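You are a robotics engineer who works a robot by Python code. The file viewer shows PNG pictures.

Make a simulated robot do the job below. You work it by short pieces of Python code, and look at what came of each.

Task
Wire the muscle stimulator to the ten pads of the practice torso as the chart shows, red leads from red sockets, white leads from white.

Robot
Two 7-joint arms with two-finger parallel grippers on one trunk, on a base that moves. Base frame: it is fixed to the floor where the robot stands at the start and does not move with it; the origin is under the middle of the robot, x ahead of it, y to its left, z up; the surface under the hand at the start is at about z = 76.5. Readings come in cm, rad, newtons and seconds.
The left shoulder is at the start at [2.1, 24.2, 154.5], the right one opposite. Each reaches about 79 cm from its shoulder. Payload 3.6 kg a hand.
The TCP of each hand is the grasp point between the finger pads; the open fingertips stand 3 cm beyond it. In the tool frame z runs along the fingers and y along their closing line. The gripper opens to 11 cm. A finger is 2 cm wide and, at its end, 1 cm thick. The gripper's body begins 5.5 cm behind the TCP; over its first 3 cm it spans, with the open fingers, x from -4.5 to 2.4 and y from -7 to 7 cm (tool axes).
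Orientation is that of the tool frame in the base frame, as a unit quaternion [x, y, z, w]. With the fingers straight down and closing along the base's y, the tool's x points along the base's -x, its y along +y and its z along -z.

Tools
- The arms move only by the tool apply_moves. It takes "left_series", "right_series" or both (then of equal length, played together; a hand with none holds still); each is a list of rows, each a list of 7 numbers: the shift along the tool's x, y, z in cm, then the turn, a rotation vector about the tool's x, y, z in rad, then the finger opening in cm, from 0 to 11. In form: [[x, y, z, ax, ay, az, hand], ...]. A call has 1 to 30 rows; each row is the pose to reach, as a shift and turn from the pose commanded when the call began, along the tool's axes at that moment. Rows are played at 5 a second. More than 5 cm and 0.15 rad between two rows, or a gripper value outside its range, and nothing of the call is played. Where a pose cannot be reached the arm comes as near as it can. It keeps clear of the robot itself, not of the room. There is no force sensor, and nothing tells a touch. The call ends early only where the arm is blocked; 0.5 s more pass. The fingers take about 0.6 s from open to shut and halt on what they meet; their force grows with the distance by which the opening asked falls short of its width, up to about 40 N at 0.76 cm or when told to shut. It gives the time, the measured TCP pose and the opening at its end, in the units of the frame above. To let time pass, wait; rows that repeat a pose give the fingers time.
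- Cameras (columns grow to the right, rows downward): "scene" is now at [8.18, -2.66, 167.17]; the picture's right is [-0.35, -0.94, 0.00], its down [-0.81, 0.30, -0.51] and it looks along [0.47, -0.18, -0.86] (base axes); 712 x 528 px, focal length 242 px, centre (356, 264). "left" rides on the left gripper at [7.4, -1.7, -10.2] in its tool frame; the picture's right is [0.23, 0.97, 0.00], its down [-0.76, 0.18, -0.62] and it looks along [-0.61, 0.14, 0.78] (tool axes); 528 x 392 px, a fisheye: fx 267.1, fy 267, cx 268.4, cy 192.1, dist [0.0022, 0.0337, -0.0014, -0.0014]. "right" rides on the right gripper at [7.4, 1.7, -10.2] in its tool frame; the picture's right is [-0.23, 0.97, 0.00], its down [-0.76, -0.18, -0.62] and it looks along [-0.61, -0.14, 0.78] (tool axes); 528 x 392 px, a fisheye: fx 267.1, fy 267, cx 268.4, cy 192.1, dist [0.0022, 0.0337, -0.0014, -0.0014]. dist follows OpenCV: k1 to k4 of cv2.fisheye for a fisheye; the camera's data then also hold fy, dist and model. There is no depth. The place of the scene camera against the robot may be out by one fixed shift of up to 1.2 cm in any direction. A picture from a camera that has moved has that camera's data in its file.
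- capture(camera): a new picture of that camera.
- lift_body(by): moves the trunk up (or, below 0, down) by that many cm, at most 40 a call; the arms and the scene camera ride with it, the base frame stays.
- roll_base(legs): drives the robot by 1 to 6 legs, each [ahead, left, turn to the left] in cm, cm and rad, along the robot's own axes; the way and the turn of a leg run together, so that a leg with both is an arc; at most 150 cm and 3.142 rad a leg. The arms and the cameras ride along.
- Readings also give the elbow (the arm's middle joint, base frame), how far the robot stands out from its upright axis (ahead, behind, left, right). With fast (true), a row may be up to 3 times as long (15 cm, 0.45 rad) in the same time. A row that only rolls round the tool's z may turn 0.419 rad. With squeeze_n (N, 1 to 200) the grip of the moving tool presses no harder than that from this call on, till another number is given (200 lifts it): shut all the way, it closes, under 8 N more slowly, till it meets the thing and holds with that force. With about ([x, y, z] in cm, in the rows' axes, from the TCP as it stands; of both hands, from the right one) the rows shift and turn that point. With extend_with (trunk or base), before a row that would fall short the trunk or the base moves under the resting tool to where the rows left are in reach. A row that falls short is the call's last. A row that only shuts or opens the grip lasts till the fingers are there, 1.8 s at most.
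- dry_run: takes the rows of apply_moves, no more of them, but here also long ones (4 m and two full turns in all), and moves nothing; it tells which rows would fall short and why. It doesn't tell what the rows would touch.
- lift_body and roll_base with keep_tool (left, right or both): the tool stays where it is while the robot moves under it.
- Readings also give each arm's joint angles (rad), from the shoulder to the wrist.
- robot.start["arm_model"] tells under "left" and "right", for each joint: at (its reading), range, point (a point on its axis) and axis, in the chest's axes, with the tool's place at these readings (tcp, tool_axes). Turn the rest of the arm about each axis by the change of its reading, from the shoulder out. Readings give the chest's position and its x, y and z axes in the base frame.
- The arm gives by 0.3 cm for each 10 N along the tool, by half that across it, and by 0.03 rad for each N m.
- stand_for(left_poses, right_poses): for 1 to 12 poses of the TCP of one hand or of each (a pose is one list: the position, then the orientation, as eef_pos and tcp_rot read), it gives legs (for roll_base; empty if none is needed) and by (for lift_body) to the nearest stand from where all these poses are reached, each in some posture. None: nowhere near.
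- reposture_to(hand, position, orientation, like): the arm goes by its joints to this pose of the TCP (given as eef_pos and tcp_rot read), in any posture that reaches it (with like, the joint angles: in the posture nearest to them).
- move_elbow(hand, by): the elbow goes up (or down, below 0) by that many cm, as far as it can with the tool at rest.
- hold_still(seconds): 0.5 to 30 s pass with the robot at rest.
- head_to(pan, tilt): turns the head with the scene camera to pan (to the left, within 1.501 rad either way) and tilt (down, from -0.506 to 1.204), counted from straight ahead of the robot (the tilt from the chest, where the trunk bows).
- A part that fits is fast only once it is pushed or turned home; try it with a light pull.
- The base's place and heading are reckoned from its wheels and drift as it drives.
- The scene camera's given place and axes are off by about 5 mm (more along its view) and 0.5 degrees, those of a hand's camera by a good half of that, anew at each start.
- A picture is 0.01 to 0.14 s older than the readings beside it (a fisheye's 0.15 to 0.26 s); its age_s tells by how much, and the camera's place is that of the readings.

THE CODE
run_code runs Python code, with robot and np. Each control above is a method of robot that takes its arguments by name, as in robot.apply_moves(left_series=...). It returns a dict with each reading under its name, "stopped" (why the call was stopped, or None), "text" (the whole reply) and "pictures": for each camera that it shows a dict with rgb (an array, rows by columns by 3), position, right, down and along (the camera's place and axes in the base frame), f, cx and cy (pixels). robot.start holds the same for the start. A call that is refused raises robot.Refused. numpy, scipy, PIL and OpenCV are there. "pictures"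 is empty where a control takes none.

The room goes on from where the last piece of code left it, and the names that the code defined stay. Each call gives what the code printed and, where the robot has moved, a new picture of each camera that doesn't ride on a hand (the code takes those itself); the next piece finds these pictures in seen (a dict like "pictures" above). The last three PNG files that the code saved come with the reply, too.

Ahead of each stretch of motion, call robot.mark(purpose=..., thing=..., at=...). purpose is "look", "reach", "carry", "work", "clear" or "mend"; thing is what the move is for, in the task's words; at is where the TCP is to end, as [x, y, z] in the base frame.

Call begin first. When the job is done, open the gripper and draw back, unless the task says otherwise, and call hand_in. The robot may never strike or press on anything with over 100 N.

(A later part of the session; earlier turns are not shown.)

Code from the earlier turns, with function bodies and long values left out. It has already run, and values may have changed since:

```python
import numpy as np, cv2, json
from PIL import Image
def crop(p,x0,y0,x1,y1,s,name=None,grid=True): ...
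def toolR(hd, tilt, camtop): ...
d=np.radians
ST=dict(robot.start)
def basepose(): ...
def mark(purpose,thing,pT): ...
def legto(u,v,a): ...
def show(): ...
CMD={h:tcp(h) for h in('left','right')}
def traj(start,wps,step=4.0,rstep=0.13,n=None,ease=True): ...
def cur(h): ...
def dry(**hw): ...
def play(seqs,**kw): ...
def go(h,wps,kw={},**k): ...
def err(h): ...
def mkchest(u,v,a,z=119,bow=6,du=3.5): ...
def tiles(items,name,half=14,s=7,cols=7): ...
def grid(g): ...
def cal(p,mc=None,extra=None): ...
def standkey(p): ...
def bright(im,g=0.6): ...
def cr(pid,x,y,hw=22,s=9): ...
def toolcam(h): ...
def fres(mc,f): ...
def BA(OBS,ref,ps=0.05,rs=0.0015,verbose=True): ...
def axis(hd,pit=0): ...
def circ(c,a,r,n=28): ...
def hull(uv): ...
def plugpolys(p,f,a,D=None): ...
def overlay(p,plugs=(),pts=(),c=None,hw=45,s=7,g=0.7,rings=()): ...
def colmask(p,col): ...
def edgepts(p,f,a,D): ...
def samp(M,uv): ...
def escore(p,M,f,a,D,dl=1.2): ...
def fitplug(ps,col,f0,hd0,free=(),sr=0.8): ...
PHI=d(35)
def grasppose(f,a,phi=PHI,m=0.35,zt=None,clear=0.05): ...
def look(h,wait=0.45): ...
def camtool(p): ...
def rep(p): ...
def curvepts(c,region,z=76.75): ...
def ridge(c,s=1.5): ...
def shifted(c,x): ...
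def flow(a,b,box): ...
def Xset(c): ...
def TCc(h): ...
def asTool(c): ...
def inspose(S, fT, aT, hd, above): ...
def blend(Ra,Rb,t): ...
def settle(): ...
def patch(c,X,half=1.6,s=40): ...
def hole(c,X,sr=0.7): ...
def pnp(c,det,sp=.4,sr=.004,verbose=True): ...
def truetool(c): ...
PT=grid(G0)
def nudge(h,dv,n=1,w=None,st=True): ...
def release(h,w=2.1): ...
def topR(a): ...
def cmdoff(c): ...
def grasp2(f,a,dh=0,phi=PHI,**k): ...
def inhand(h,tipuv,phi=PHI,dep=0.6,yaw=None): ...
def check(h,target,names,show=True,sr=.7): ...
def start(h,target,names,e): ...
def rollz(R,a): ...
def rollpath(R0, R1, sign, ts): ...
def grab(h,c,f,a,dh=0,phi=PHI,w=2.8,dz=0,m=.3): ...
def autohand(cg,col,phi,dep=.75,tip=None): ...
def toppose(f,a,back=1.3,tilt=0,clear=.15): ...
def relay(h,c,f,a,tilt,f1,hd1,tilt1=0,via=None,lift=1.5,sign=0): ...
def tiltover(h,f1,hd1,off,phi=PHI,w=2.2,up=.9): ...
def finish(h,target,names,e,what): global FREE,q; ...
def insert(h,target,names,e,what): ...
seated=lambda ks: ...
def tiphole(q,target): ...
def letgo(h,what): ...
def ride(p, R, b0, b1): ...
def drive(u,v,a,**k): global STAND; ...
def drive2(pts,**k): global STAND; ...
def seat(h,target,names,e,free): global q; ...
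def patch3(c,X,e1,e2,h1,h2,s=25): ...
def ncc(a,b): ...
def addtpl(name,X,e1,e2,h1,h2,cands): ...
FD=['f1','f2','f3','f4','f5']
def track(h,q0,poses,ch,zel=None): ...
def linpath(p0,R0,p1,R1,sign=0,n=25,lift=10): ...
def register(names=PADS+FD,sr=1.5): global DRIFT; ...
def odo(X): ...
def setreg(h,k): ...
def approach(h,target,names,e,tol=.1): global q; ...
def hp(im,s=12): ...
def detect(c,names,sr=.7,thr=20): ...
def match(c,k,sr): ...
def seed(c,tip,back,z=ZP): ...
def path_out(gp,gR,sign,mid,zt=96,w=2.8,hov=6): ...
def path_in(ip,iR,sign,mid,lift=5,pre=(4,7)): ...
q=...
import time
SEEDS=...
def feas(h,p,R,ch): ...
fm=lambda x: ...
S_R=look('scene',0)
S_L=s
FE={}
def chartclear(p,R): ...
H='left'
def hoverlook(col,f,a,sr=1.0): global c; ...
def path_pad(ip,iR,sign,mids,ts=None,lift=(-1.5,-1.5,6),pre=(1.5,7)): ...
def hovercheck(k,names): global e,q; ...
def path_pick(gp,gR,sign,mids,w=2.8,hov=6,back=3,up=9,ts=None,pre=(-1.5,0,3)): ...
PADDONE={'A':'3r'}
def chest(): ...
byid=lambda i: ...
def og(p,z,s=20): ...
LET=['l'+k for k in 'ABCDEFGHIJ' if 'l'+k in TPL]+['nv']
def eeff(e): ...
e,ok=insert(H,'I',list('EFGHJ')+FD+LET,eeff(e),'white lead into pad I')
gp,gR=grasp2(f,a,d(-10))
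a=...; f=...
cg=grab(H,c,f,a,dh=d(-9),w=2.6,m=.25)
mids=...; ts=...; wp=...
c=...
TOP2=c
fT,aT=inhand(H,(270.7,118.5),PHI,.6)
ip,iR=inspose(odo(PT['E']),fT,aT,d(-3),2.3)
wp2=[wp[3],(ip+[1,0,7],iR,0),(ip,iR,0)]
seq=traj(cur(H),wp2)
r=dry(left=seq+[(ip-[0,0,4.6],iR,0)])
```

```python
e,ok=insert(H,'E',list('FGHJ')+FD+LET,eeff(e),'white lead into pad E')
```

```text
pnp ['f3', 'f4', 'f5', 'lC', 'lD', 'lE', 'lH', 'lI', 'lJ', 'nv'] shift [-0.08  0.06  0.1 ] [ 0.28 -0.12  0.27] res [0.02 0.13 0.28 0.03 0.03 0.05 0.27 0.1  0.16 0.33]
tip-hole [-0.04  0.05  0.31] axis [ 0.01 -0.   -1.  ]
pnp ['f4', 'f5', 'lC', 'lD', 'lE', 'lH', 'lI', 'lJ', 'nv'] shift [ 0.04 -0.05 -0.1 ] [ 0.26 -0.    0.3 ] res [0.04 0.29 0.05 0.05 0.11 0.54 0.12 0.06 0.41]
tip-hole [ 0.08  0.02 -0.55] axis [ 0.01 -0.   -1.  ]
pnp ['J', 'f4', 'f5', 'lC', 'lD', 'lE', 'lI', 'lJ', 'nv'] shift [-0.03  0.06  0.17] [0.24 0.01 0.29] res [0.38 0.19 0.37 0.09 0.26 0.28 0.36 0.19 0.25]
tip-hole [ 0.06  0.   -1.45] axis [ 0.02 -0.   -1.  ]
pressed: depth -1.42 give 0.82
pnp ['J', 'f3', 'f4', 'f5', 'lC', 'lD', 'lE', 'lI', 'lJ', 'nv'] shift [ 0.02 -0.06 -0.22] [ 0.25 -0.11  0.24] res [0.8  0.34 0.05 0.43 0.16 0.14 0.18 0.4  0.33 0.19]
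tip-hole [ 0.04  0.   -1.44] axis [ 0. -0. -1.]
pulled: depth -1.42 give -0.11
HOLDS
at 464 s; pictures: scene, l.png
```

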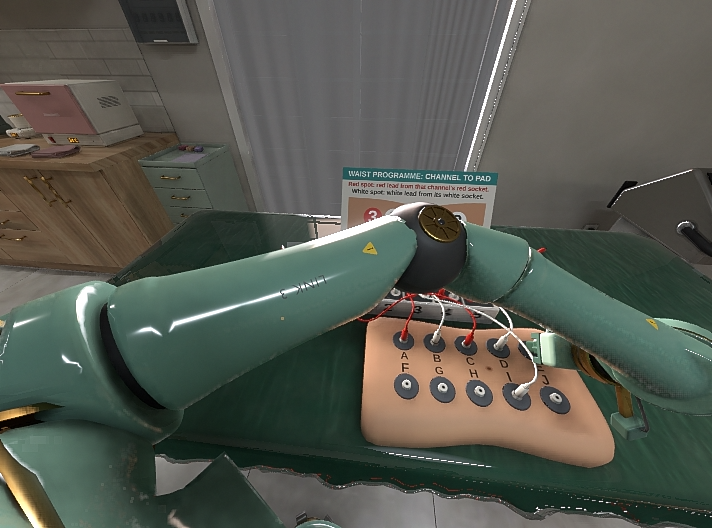

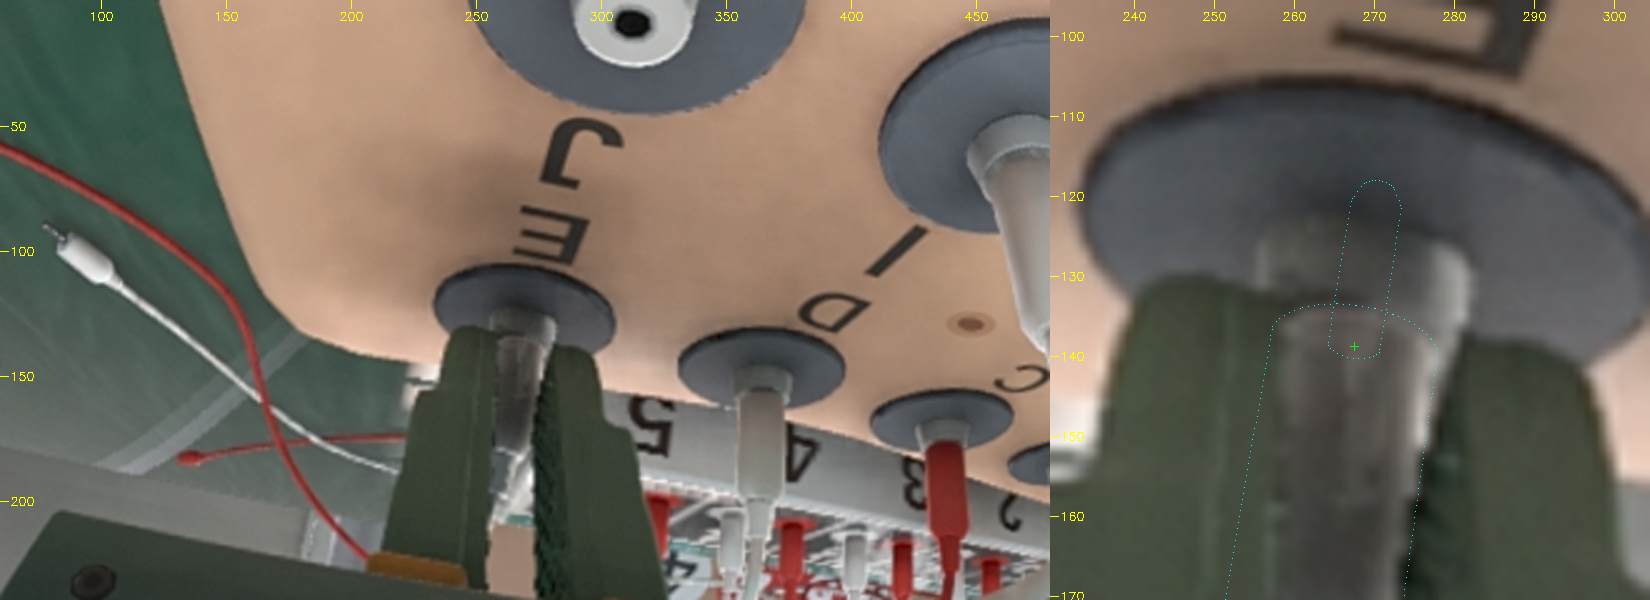

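```python
PADDONE['E']='2w';FP=[k for k in 'ABCDEFGHIJ' if k not in PADDONE]
f0,hd=seed(TOP2,(326.5,35),(315,23));print(f0,np.degrees(hd));f,a=fitplug([TOP2],'r',f0,hd,sr=.6)
gp,gR=grasp2(f,a,d(3));print(chartclear(gp,gR))
for mids,ts in(([(54,10,107),(62,32,106),(76,49,98)],[.02,.15,.42,.75,.96]),([(55,10,105),(63,32,104),(76,49,97)],[.02,.15,.45,.75,.95])):
    wp,ro=path_pick(gp,gR,1,mids,back=2,up=13,pre=(-2,-.5,3),ts=ts)
    seq=traj(cur(H),wp);r=dry(left=seq);print(np.degrees(ro),len(seq),r[:200])
    if 'every row' in r:break
if 'every row' in r:
    letgo(H,'white lead in pad E');mark('reach','free plug of the red lead from socket 2',gp)
    wp,ro=path_pick(gp,gR,1,mids,back=2,up=13,pre=(-2,-.5,3),ts=ts)
    go(H,wp);f,a=hoverlook('r',f,a)
    s=look('scene',0);Image.fromarray(crop(s,320,200,600,420,5)).save('s.png')
```

```text
[88.17 55.08 77.03] 14.62132488460118
plug [87.98 55.   77.03] hd 13.9 pit 0.0 score 0.66 {}
(np.float64(20.6), array([69.87, 49.57, 89.88]))
165.95516458703798 30 every row is in reach
left at [84.65 54.13 85.14] err [-0.12  0.02  0.16] rot [ 0.19  0.42 -0.09] w 2.72 q [ 1.67  1.32 -1.93  1.56  0.7  -1.09 -1.11] elb [ 49.76  65.82 109.36]
plug [88.31 55.07 77.03] hd 15.8 pit 0.0 score 0.61 {}
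at 472 s; pictures: scene, l.png, s.png
```

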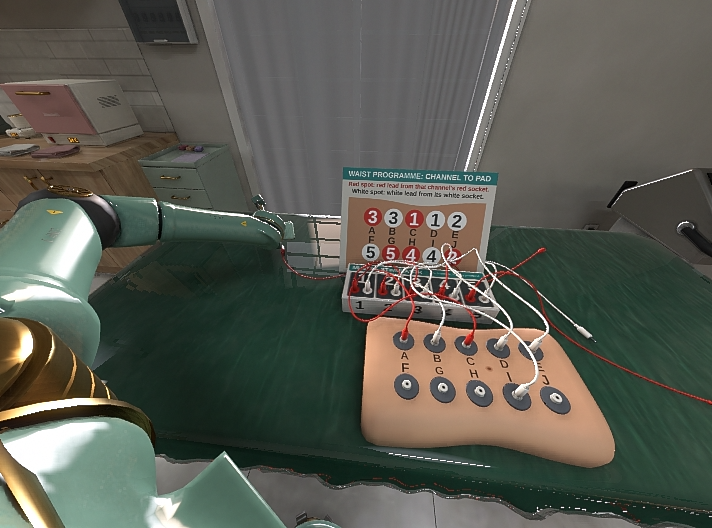

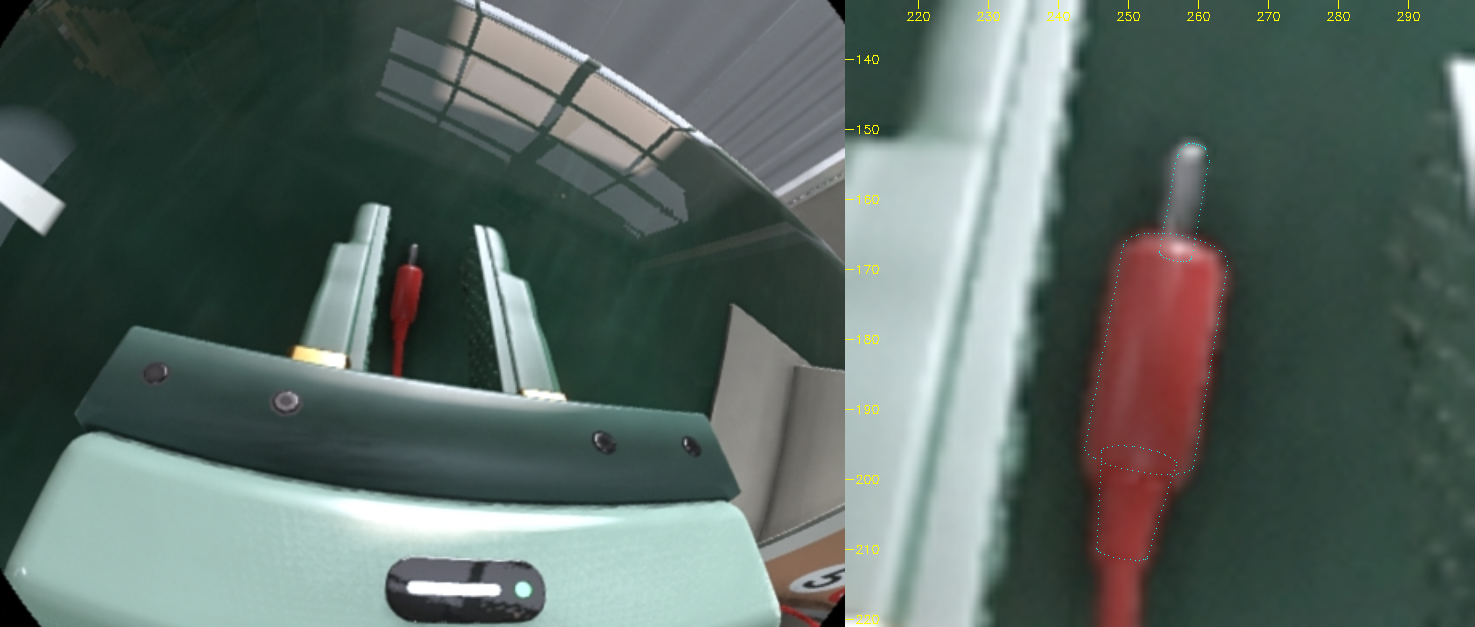

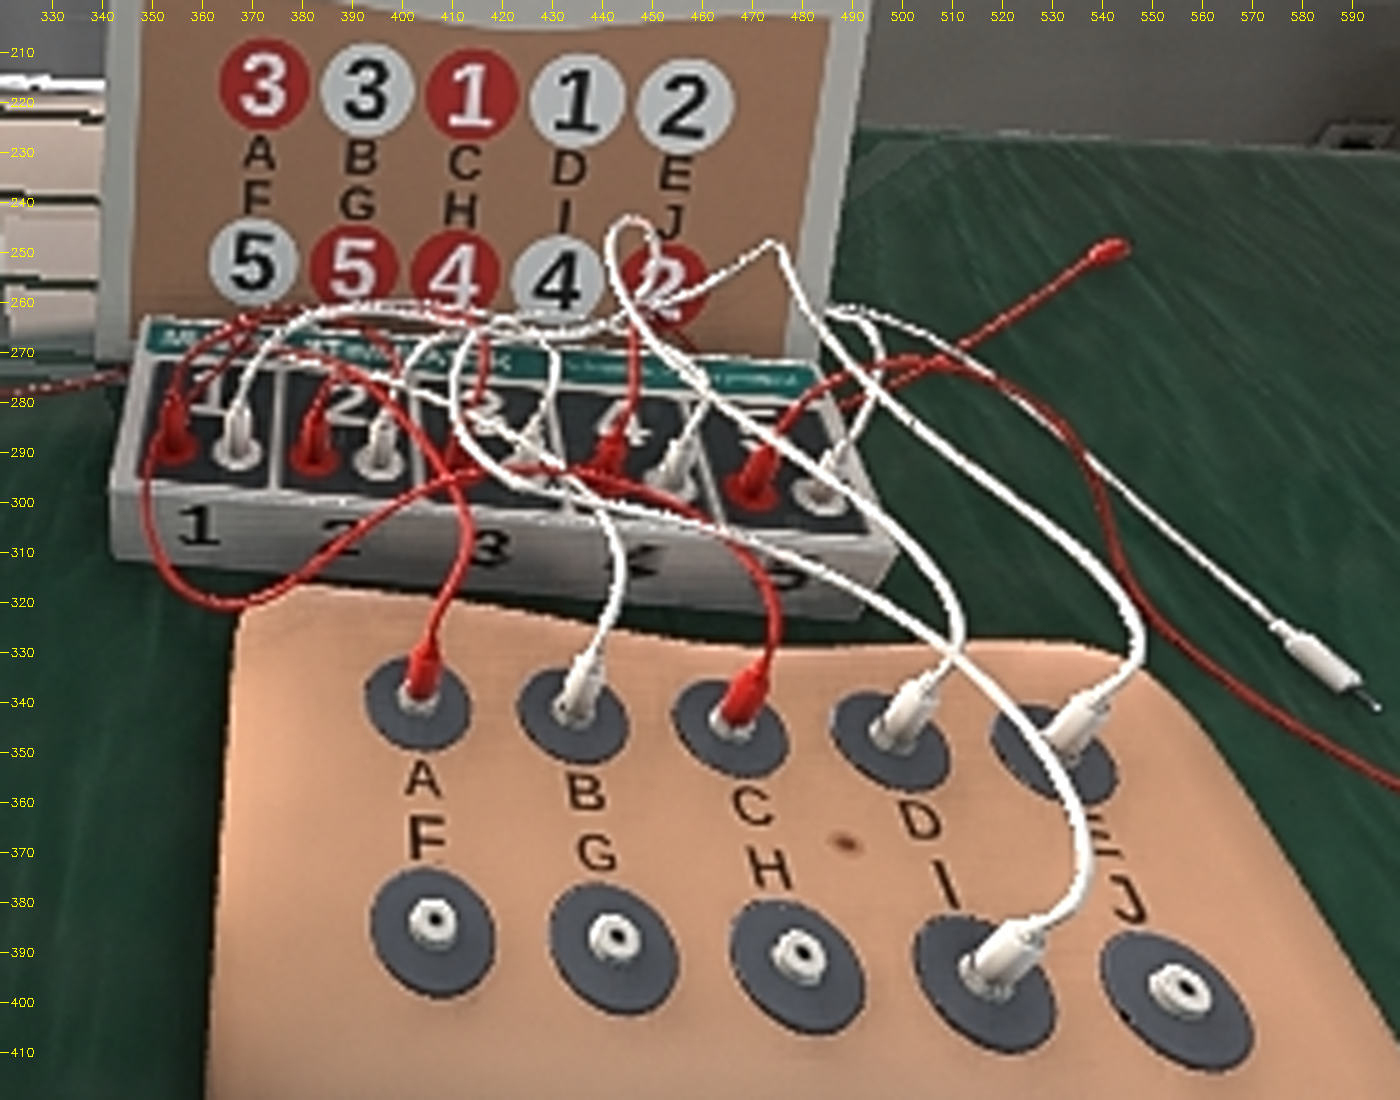

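```python
cg=grab(H,c,f,a,dh=d(1),w=2.6,m=.3)
fT,aT=autohand(cg,'r',PHI,dep=.63)
ip,iR=inspose(odo(PT['J']),fT,aT,d(-18),2.3);print(ip)
for mids,ts in (([(75,44,98),(63,21,108),(51,4,104)],[.03,.25,.58,.85,.98]),([(75,44,97),(63,21,106),(52,3,102)],[.02,.2,.5,.78,.95])):
    wp,ro=path_pad(ip,iR,-1,mids,ts=ts,lift=(-2,-1,6),pre=(-1,6))
    seq=traj(cur(H),wp);r=dry(left=seq+[(ip-[0,0,4.6],iR,0)]);print(len(seq),r[:150],min(chartclear(p,R)[0] for p,R,_ in seq))
    if 'every row' in r:break
if 'every row' in r and abs(ST['left_width']-1.03)<.08:
    mark('carry','red lead from socket 2 to pad J',ip);setreg(H,'J')
    go(H,wp[:3]);settle()
    s=look('scene',0);Image.fromarray(crop(s,250,130,560,370,5)).save('s.png')
    c=look('left',0);Image.fromarray(cv2.resize(c['rgb'],None,fx=2.5,fy=2.5,interpolation=cv2.INTER_CUBIC)).save('l.png')
```

```text
dz [0.1  0.32 0.1 ] w 1.03
corner [87.03 54.89 76.55]
tip px [270.9 122. ] f [0.19 0.04 3.49] a [0.57 0.02 0.82]
[41.23 -6.5  90.09]
27 every row is in reach 21.2
left at [ 63.16  20.96 107.99] err [ 0.16 -0.04 -0.01] rot [0.25 0.03 0.22] w 1.03 q [ 2.18  0.73 -1.68  2.04  1.95 -2.18  1.16] elb [ 55.57  49.51 121.06]
at 477 s; pictures: scene, r.png, s.png, l.png
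```

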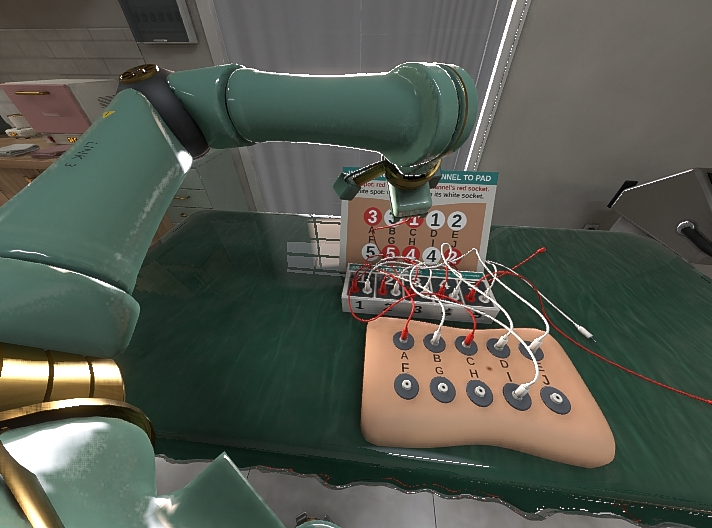

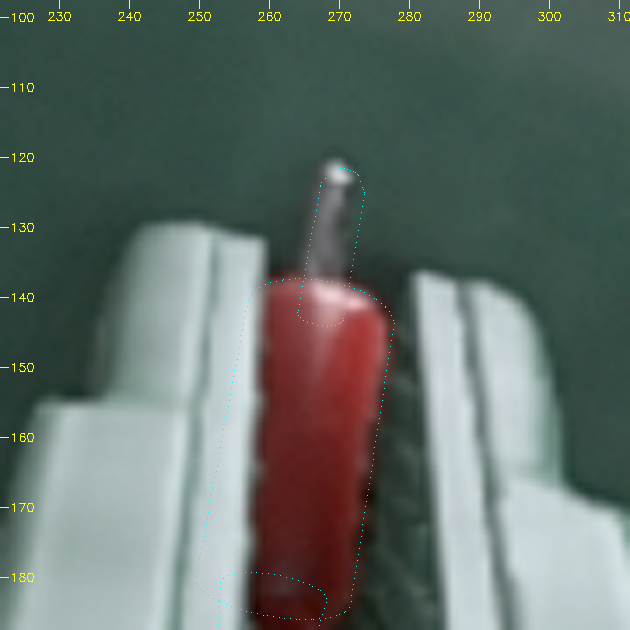

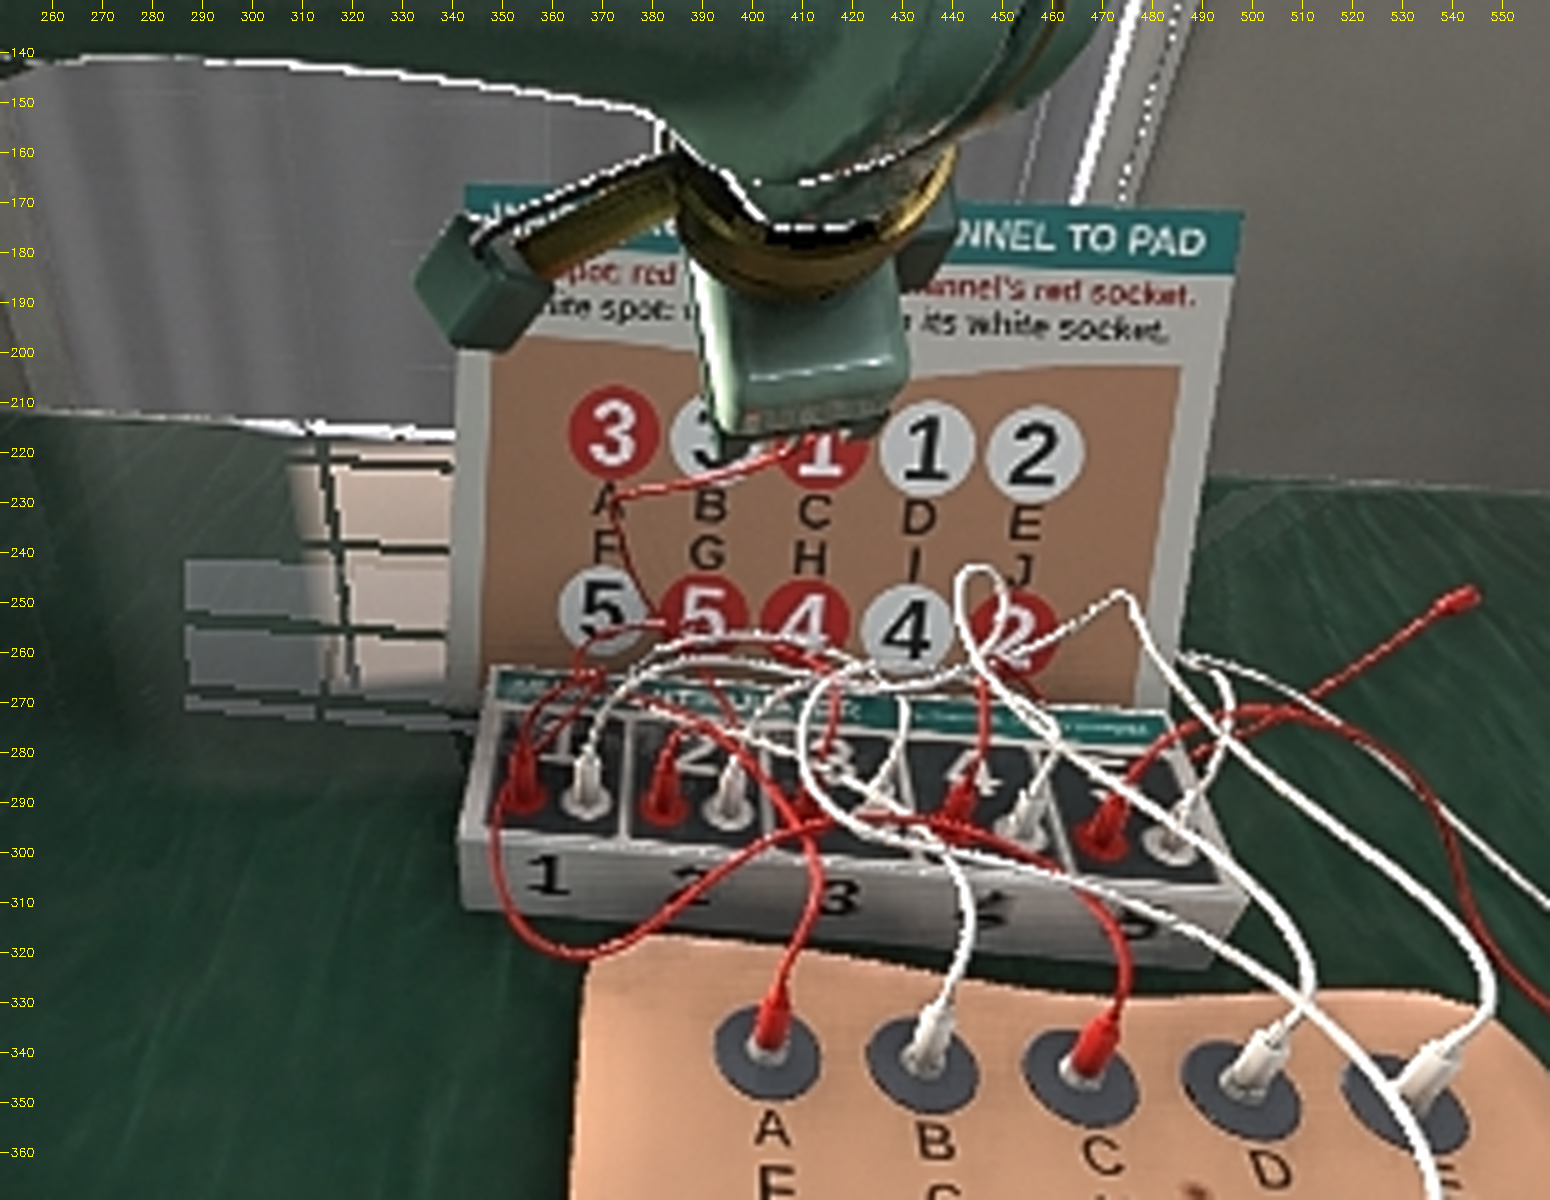

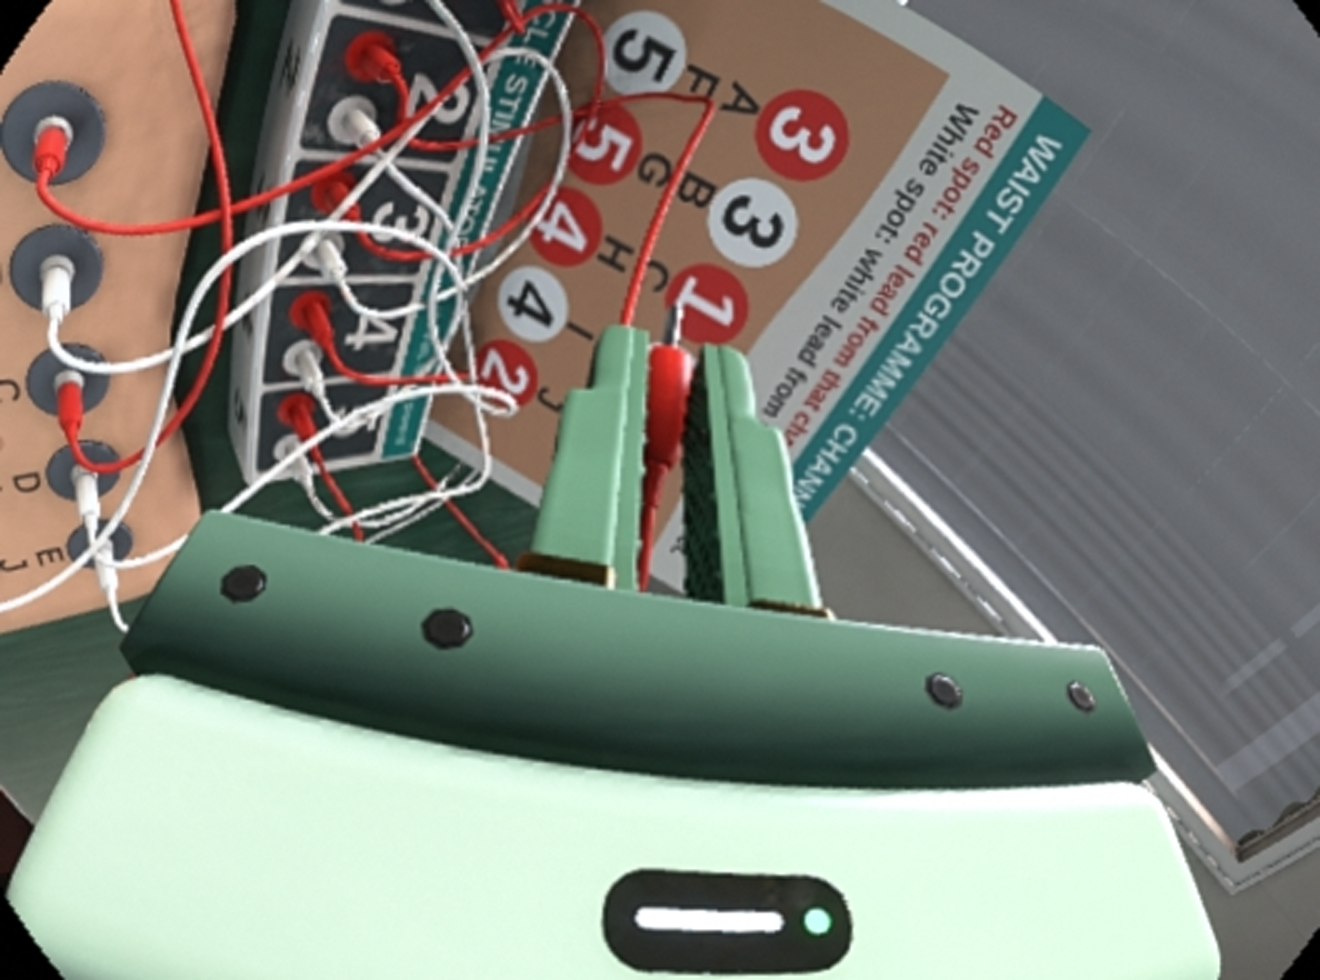

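```python
TOP3=c
fT,aT=inhand(H,(270.0,121.2),PHI,.63)
ip,iR=inspose(odo(PT['J']),fT,aT,d(-18),2.3)
wp2=[wp[3],(ip+[1,0,7],iR,0),(ip,iR,0)]
seq=traj(cur(H),wp2,step=3.2);r=dry(left=seq+[(ip-[0,0,4.6],iR,0)]);print(r[:200])
if 'every row' in r:
    play({H:seq});hovercheck('J',list('FGHJ')+FD+LET)
    s=look('scene',0);Image.fromarray(crop(s,320,200,600,420,5)).save('s.png')
```

```text
every row is in reach
left at [41.25 -6.45 90.08] err [ 0.02  0.09 -0.05] rot [0.1  0.15 0.07] w 1.03 q [ 1.96 -0.31 -1.93  1.41  1.76 -1.72  2.55] elb [ 44.05  20.63 115.52]
pnp ['H', 'J', 'f4', 'lB', 'lC', 'lD', 'lE', 'lG', 'lH', 'lI', 'lJ', 'nv'] shift [-0.03 -0.09 -0.01] [ 0.07 -0.1   0.11] res [0.04 0.13 0.29 0.03 0.08 0.02 0.17 0.07 0.11 0.29 0.05 0.28]
tip-hole [0.16 0.02 2.28] axis [ 0.  0. -1.]
at 482 s; pictures: scene, l.png, r.png, s.png
```

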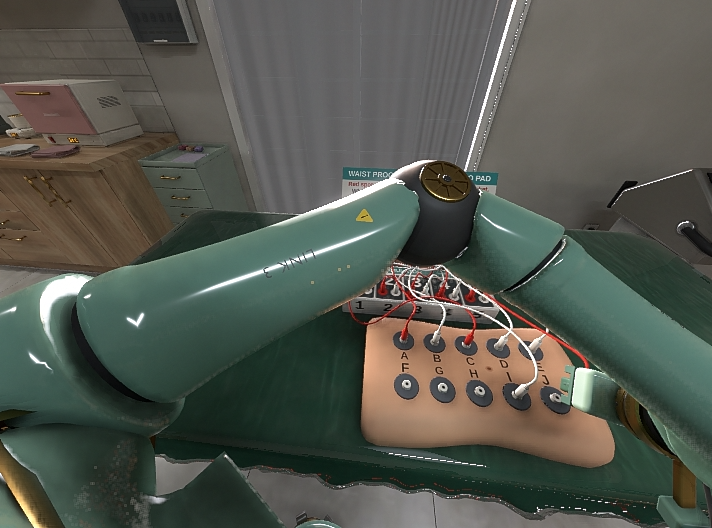

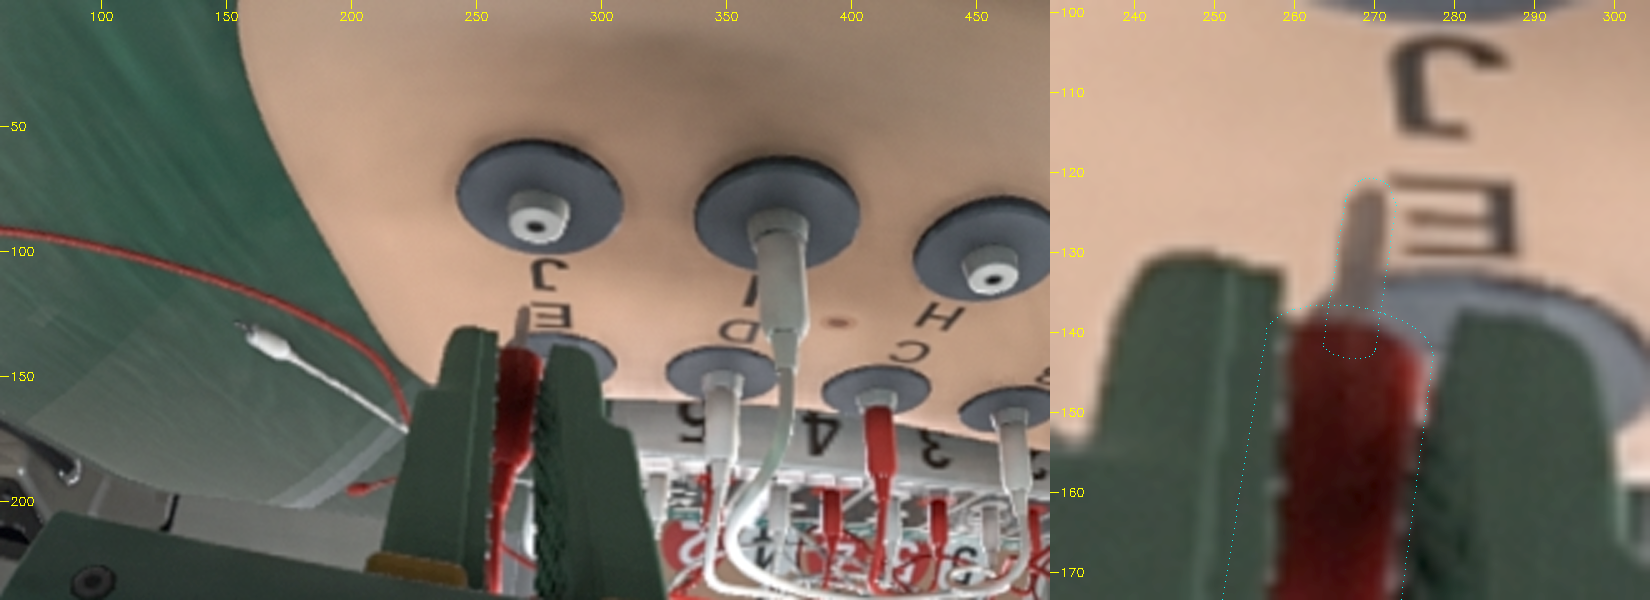

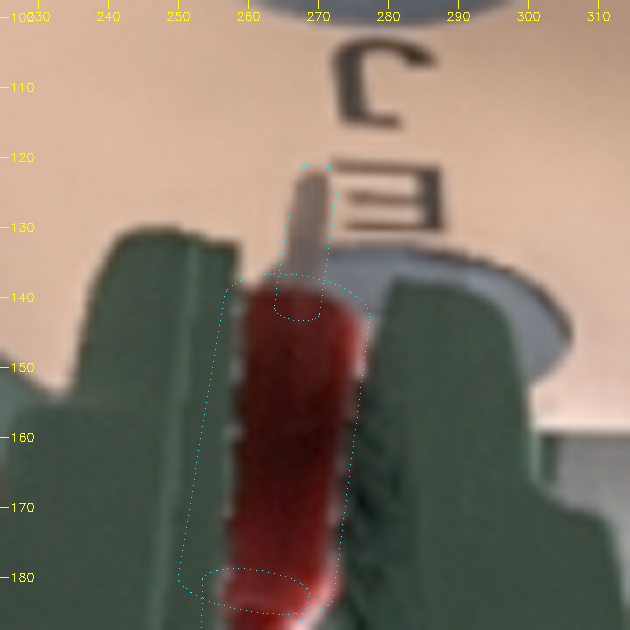

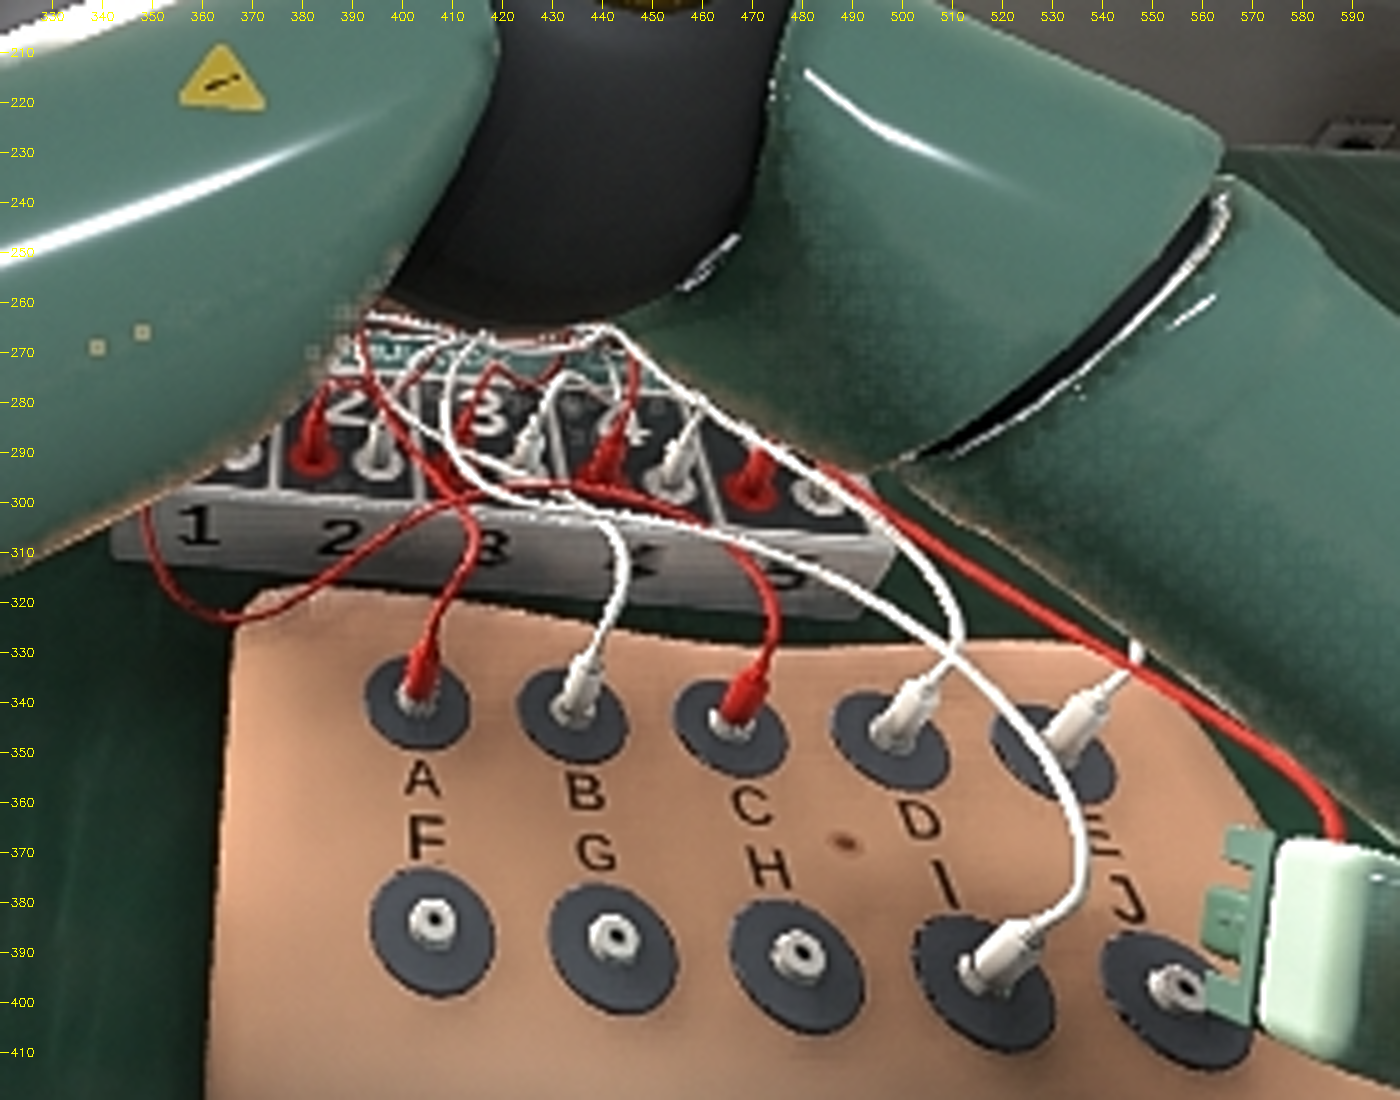

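```python
fT,aT=inhand(H,(269.8,121.7),PHI,.63);e=tiphole(q,'J')
e,ok=insert(H,'J',list('FGH')+FD+LET,eeff(e),'red lead into pad J')
```

```text
pnp ['H', 'f4', 'lB', 'lC', 'lD', 'lG', 'lH', 'lI', 'nv'] shift [ 0.02 -0.   -0.02] [0.16 0.02 0.28] res [0.2  0.39 0.14 0.22 0.21 0.06 0.08 0.46 0.83]
tip-hole [ 0.16 -0.    0.29] axis [-0.  0. -1.]
pnp ['H', 'lB', 'lC', 'lD', 'lG', 'lH', 'lI', 'nv'] shift [ 0.11 -0.04  0.11] [ 0.01 -0.25  0.05] res [0.05 0.07 0.21 0.2  0.14 0.13 0.31 0.62]
tip-hole [-0.02  0.   -0.47] axis [ 0.01  0.   -1.  ]
pnp ['H', 'lB', 'lC', 'lG', 'lH', 'nv'] shift [-0.22  0.02  0.11] [ 0.02 -0.11  0.02] res [0.04 0.11 0.35 0.13 0.23 0.33]
tip-hole [-0.13 -0.09 -1.35] axis [ 0.01 -0.   -1.  ]
pressed: depth -1.41 give 0.86
pnp ['H', 'lB', 'lC', 'lD', 'lG', 'lH', 'nv'] shift [ 0.27 -0.03 -0.17] [-0.01 -0.11  0.08] res [0.06 0.11 0.14 0.49 0.1  0.11 1.28]
pnp ['H', 'lB', 'lC', 'lD', 'lG', 'lH'] shift [ 0.31  0.01 -0.2 ] [ 0.   -0.14  0.08] res [0.05 0.12 0.24 0.15 0.12 0.11]
tip-hole [ 0.03  0.02 -1.42] axis [-0.    0.01 -1.  ]
pulled: depth -1.41 give -0.18
HOLDS
at 487 s; pictures: scene, l.png
```

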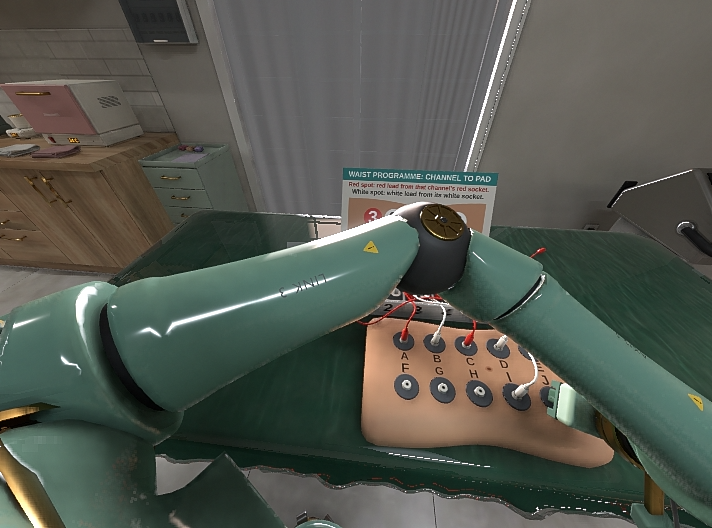

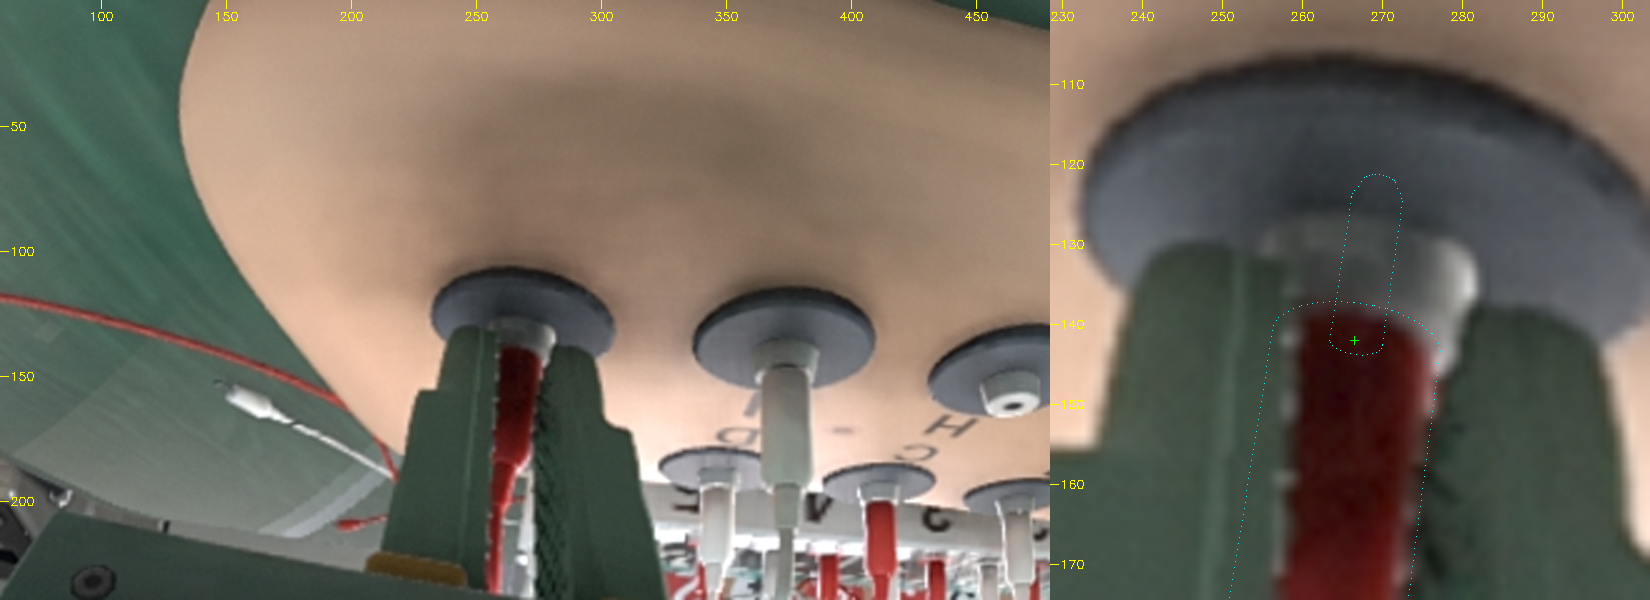

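```python
PADDONE['J']='2r';FP=[k for k in 'ABCDEFGHIJ' if k not in PADDONE]
for n,col,tip,back in [('5r','r',(578,427),(552,413)),('5w','w',(455,351),(443,336)),('4r','r',(444,249),(432,256))]:
    f0,hd=seed(S_R,tip,back);FE[n]=fitplug([S_R],col,f0,hd,sr=.6)
for n,col,tip,back in [('5w','w',(595,341),(576,325)),('4r','r',(549,247),(537,253))]:
    f0,hd=seed(s,tip,back);fitplug([S_L],col,f0,hd,sr=.8)
fR,aR=inhand('right',(268.5,120),PHI,.6)
SEEDS+= [[1.57,1.61,-1.94,2.2,2.6,-2.84,1.4],[1.9,.5,-2,1.3,2.6,-2.5,1.5],[1.2,1.,-1.4,1.3,1.8,-2.7,1.5]]
for st in [(10.8,-9.3,19.6),(10,-4,25),(8,0,25),(10,6,35),(8,-10,30)]:
    ch=mkchest(st[0],st[1],d(st[2]),111.5,12.7,7.9);sh=ch[0]+ch[1]@[1.97,-24.19,0]
    print(st,sh.round(0),{(k,dh):fm(feas('right',*grasp2(*FE[k],d(dh)),ch)) for k,dh in[('5r',10),('5w',5),('5w',20),('4r',10)]})
    print('     ',{(k,hd):fm(feas('right',*inspose(PT[k],fR,aR,d(hd),1),ch)) for k in 'FGH' for hd in (10,25)})
```

```text
plug [ 45.1  -43.15  77.03] hd -120.8 pit 0.0 score 0.71 {}
plug [ 59.86 -26.74  77.03] hd -159.1 pit 0.0 score 0.96 {}
plug [ 94.49 -33.62  77.03] hd -53.8 pit 0.0 score 0.73 {}
plug [ 60.27 -26.77  77.03] hd -157.3 pit 0.0 score 0.93 {}
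plug [ 94.89 -33.49  77.03] hd -62.4 pit 0.0 score 0.7 {}
(10.8, -9.3, 19.6) [ 28. -29. 111.] {('5r', 10): 0.3, ('5w', 5): None, ('5w', 20): None, ('4r', 10): 0.76}
      {('F', 10): None, ('F', 25): 0.13, ('G', 10): None, ('G', 25): 0.13, ('H', 10): None, ('H', 25): 0.0}
(10, -4, 25) [ 29. -22. 111.] {('5r', 10): 0.27, ('5w', 5): None, ('5w', 20): 0.11, ('4r', 10): 0.91}
      {('F', 10): None, ('F', 25): 0.11, ('G', 10): None, ('G', 25): None, ('H', 10): None, ('H', 25): None}
(8, 0, 25) [ 27. -18. 111.] {('5r', 10): 0.36, ('5w', 5): 0.0, ('5w', 20): 0.16, ('4r', 10): 0.71}
      {('F', 10): None, ('F', 25): 0.07, ('G', 10): None, ('G', 25): None, ('H', 10): None, ('H', 25): None}
(10, 6, 35) [ 32.  -8. 111.] {('5r', 10): 0.38, ('5w', 5): 0.21, ('5w', 20): 0.38, ('4r', 10): 1.01}
      {('F', 10): None, ('F', 25): None, ('G', 10): None, ('G', 25): None, ('H', 10): None, ('H', 25): None}
(8, -10, 30) [ 29. -26. 111.] {('5r', 10): 0.28, ('5w', 5): None, ('5w', 20): 0.04, ('4r', 10): 0.84}
      {('F', 10): 0.08, ('F', 25): 0.21, ('G', 10): None, ('G', 25): 0.08, ('H', 10): None, ('H', 25): None}
at 487 s; pictures: none, as the robot has not moved
```

```python
t0=time.time()
SE0=SEEDS
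def fe2(h,p,R,ch,seeds):
    global SEEDS
    SEEDS=seeds;x=fm(feas(h,p,R,ch));SEEDS=SE0;return x
SI=[SE0[0],SE0[1],SE0[5]];SP=[SE0[6],SE0[7],SE0[8],SE0[4]]
for st,z,bow,du in [((4,-4,35),111.5,12.7,7.9),((2,-8,40),111.5,12.7,7.9),((4,-8,45),111.5,12.7,7.9),((0,-2,40),111.5,12.7,7.9),((8,-6,40),119,6,3.5),((6,-10,45),119,6,3.5),((6,-2,35),119,6,3.5)]:
    ch=mkchest(st[0],st[1],d(st[2]),z,bow,du);sh=ch[0]+ch[1]@[1.97,-24.19,0]
    print(st,z,sh.round(0),{(k,dh):fe2('right',*grasp2(*FE[k],d(dh)),ch,SP) for k,dh in[('5r',10),('5w',18),('4r',10)]},{(k,hd):fe2('right',*inspose(PT[k],fR,aR,d(hd),1),ch,SI) for k in 'FGH' for hd in (25,40)})
print(time.time()-t0)
```

```text
(4, -4, 35) 111.5 [ 26. -18. 111.] {('5r', 10): 0.39, ('5w', 18): 0.13, ('4r', 10): 0.55} {('F', 25): 0.12, ('F', 40): 0.2, ('G', 25): None, ('G', 40): None, ('H', 25): None, ('H', 40): None}
(2, -8, 40) 111.5 [ 25. -20. 111.] {('5r', 10): 0.4, ('5w', 18): 0.09, ('4r', 10): 0.4} {('F', 25): 0.19, ('F', 40): 0.29, ('G', 25): 0.05, ('G', 40): 0.07, ('H', 25): None, ('H', 40): None}
(4, -8, 45) 111.5 [ 28. -18. 111.] {('5r', 10): 0.33, ('5w', 18): 0.15, ('4r', 10): 0.81} {('F', 25): 0.05, ('F', 40): 0.19, ('G', 25): None, ('G', 40): None, ('H', 25): None, ('H', 40): None}
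(0, -2, 40) 111.5 [ 23. -14. 111.] {('5r', 10): 0.53, ('5w', 18): 0.18, ('4r', 10): None} {('F', 25): 0.16, ('F', 40): 0.1, ('G', 25): None, ('G', 40): None, ('H', 25): None, ('H', 40): None}
(8, -6, 40) 119 [ 28. -21. 119.] {('5r', 10): 0.54, ('5w', 18): 0.27, ('4r', 10): None} {('F', 25): 0.16, ('F', 40): 0.39, ('G', 25): 0.01, ('G', 40): 0.18, ('H', 25): None, ('H', 40): None}
(6, -10, 45) 119 [ 27. -23. 119.] {('5r', 10): 0.56, ('5w', 18): 0.27, ('4r', 10): None} {('F', 25): 0.25, ('F', 40): 0.48, ('G', 25): 0.1, ('G', 40): 0.26, ('H', 25): None, ('H', 40): 0.06}
(6, -2, 35) 119 [ 24. -19. 119.] {('5r', 10): 0.66, ('5w', 18): 0.31, ('4r', 10): None} {('F', 25): 0.27, ('F', 40): 0.34, ('G', 25): 0.18, ('G', 40): 0.14, ('H', 25): 0.02, ('H', 40): None}
2.5473077297210693
at 487 s; pictures: none, as the robot has not moved
```

```python
res=[]
for z,bow,du in[(119,6,3.5),(116,8.5,5.2)]:
 for u in (6,9):
  for v in (-9,-13,-17):
   for hd in (35,45):
    ch=mkchest(u,v,d(hd),z,bow,du)
    m=[fe2('right',*grasp2(*FE[k],d(dh)),ch,SP) for k,dh in[('5r',10),('5w',20),('4r',20)]]+[fe2('right',*inspose(PT[k],fR,aR,d(38),1),ch,SI) for k in 'FGH']
    m=[-1 if x is None else x for x in m];res.append((min(m),(u,v,hd,z),m))
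for r_ in sorted(res,reverse=True)[:10]:print(r_)
```

```text
(0.21, (9, -17, 45, 119), [0.48, 0.21, 0.76, 0.57, 0.47, 0.28])
(0.19, (6, -17, 45, 119), [0.57, 0.19, 0.29, 0.63, 0.52, 0.29])
(0.17, (9, -13, 35, 119), [0.52, 0.17, 0.43, 0.48, 0.5, 0.27])
(0.16, (6, -13, 45, 119), [0.55, 0.24, 0.42, 0.61, 0.37, 0.16])
(0.14, (9, -9, 35, 119), [0.54, 0.24, 0.5, 0.58, 0.35, 0.14])
(0.14, (9, -13, 45, 119), [0.47, 0.27, 0.8, 0.53, 0.35, 0.14])
(0.14, (9, -17, 45, 116), [0.35, 0.14, 0.98, 0.52, 0.34, 0.17])
(0.12, (9, -13, 35, 116), [0.41, 0.12, 0.82, 0.47, 0.41, 0.18])
(0.11, (6, -17, 45, 116), [0.43, 0.11, 0.77, 0.64, 0.42, 0.19])
(0.09, (6, -13, 35, 116), [0.5, 0.09, 0.45, 0.53, 0.43, 0.2])
at 487 s; pictures: none, as the robot has not moved
```

```python
p0,R0=CMD[H];hv=R0[:,2]*[1,1,0];hv/=np.linalg.norm(hv)
pk=np.array((54,28,101.));Rp=toolR(d(-25),d(15),False)
wp=[(p0-hv*1.9+[0,0,2.6],R0,2.0),(p0-hv*3+[0,0,12],R0,2.2),(np.array([45,8,103.]),blend(R0,Rp,.4),2.6),(pk,Rp,2.8)]
r=dry(left=traj(cur(H),wp));print(r[:200])
if 'every row' in r:
    letgo(H,'red lead in pad J');mark('clear','red lead in pad J',pk);go(H,wp);settle()
    CL1=look('left',0);Image.fromarray(cv2.resize(CL1['rgb'],None,fx=2.5,fy=2.5,interpolation=cv2.INTER_CUBIC)).save('l.png')
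    b0=basepose();b1=np.array([9,-15,d(42)])
    print('left ends',ride(*CMD['left'],b1,b0)[0],'right ends',ride(*CMD['right'],b1,b0)[0],legto(*b1));show()
```

```text
every row is in reach
left at [ 53.69  28.13 101.15] err [-0.31  0.13  0.15] rot [0.05 0.16 0.25] w 2.77 q [ 2.08  1.04 -1.58  2.33  2.22 -1.95  2.02] elb [ 54.    58.62 116.69]
left ends [ 25.1   31.19 101.  ] right ends [ 64.36 -15.01  99.  ] [-0.45948792043609193, -48.31146745181841, 1.2750382858376184]
t 492.1 base [ 5.13 29.94 -0.54] chest [ 11.84  25.94 111.93] bow 12.5 out [45.7, 29.8, 55.8, 61.8]
left [ 53.7   28.12 101.15] w 2.77 q [ 2.08  1.04 -1.58  2.33  2.22 -1.95  2.02] elbow [ 54.    58.57 116.65]
right [ 21.19 -23.04  99.06] w 2.73 q [ 2.26  1.51 -1.83  2.3   2.13 -1.87  1.47] elbow [-10.93 -24.4  112.99]
at 492 s; pictures: scene, l.png
```

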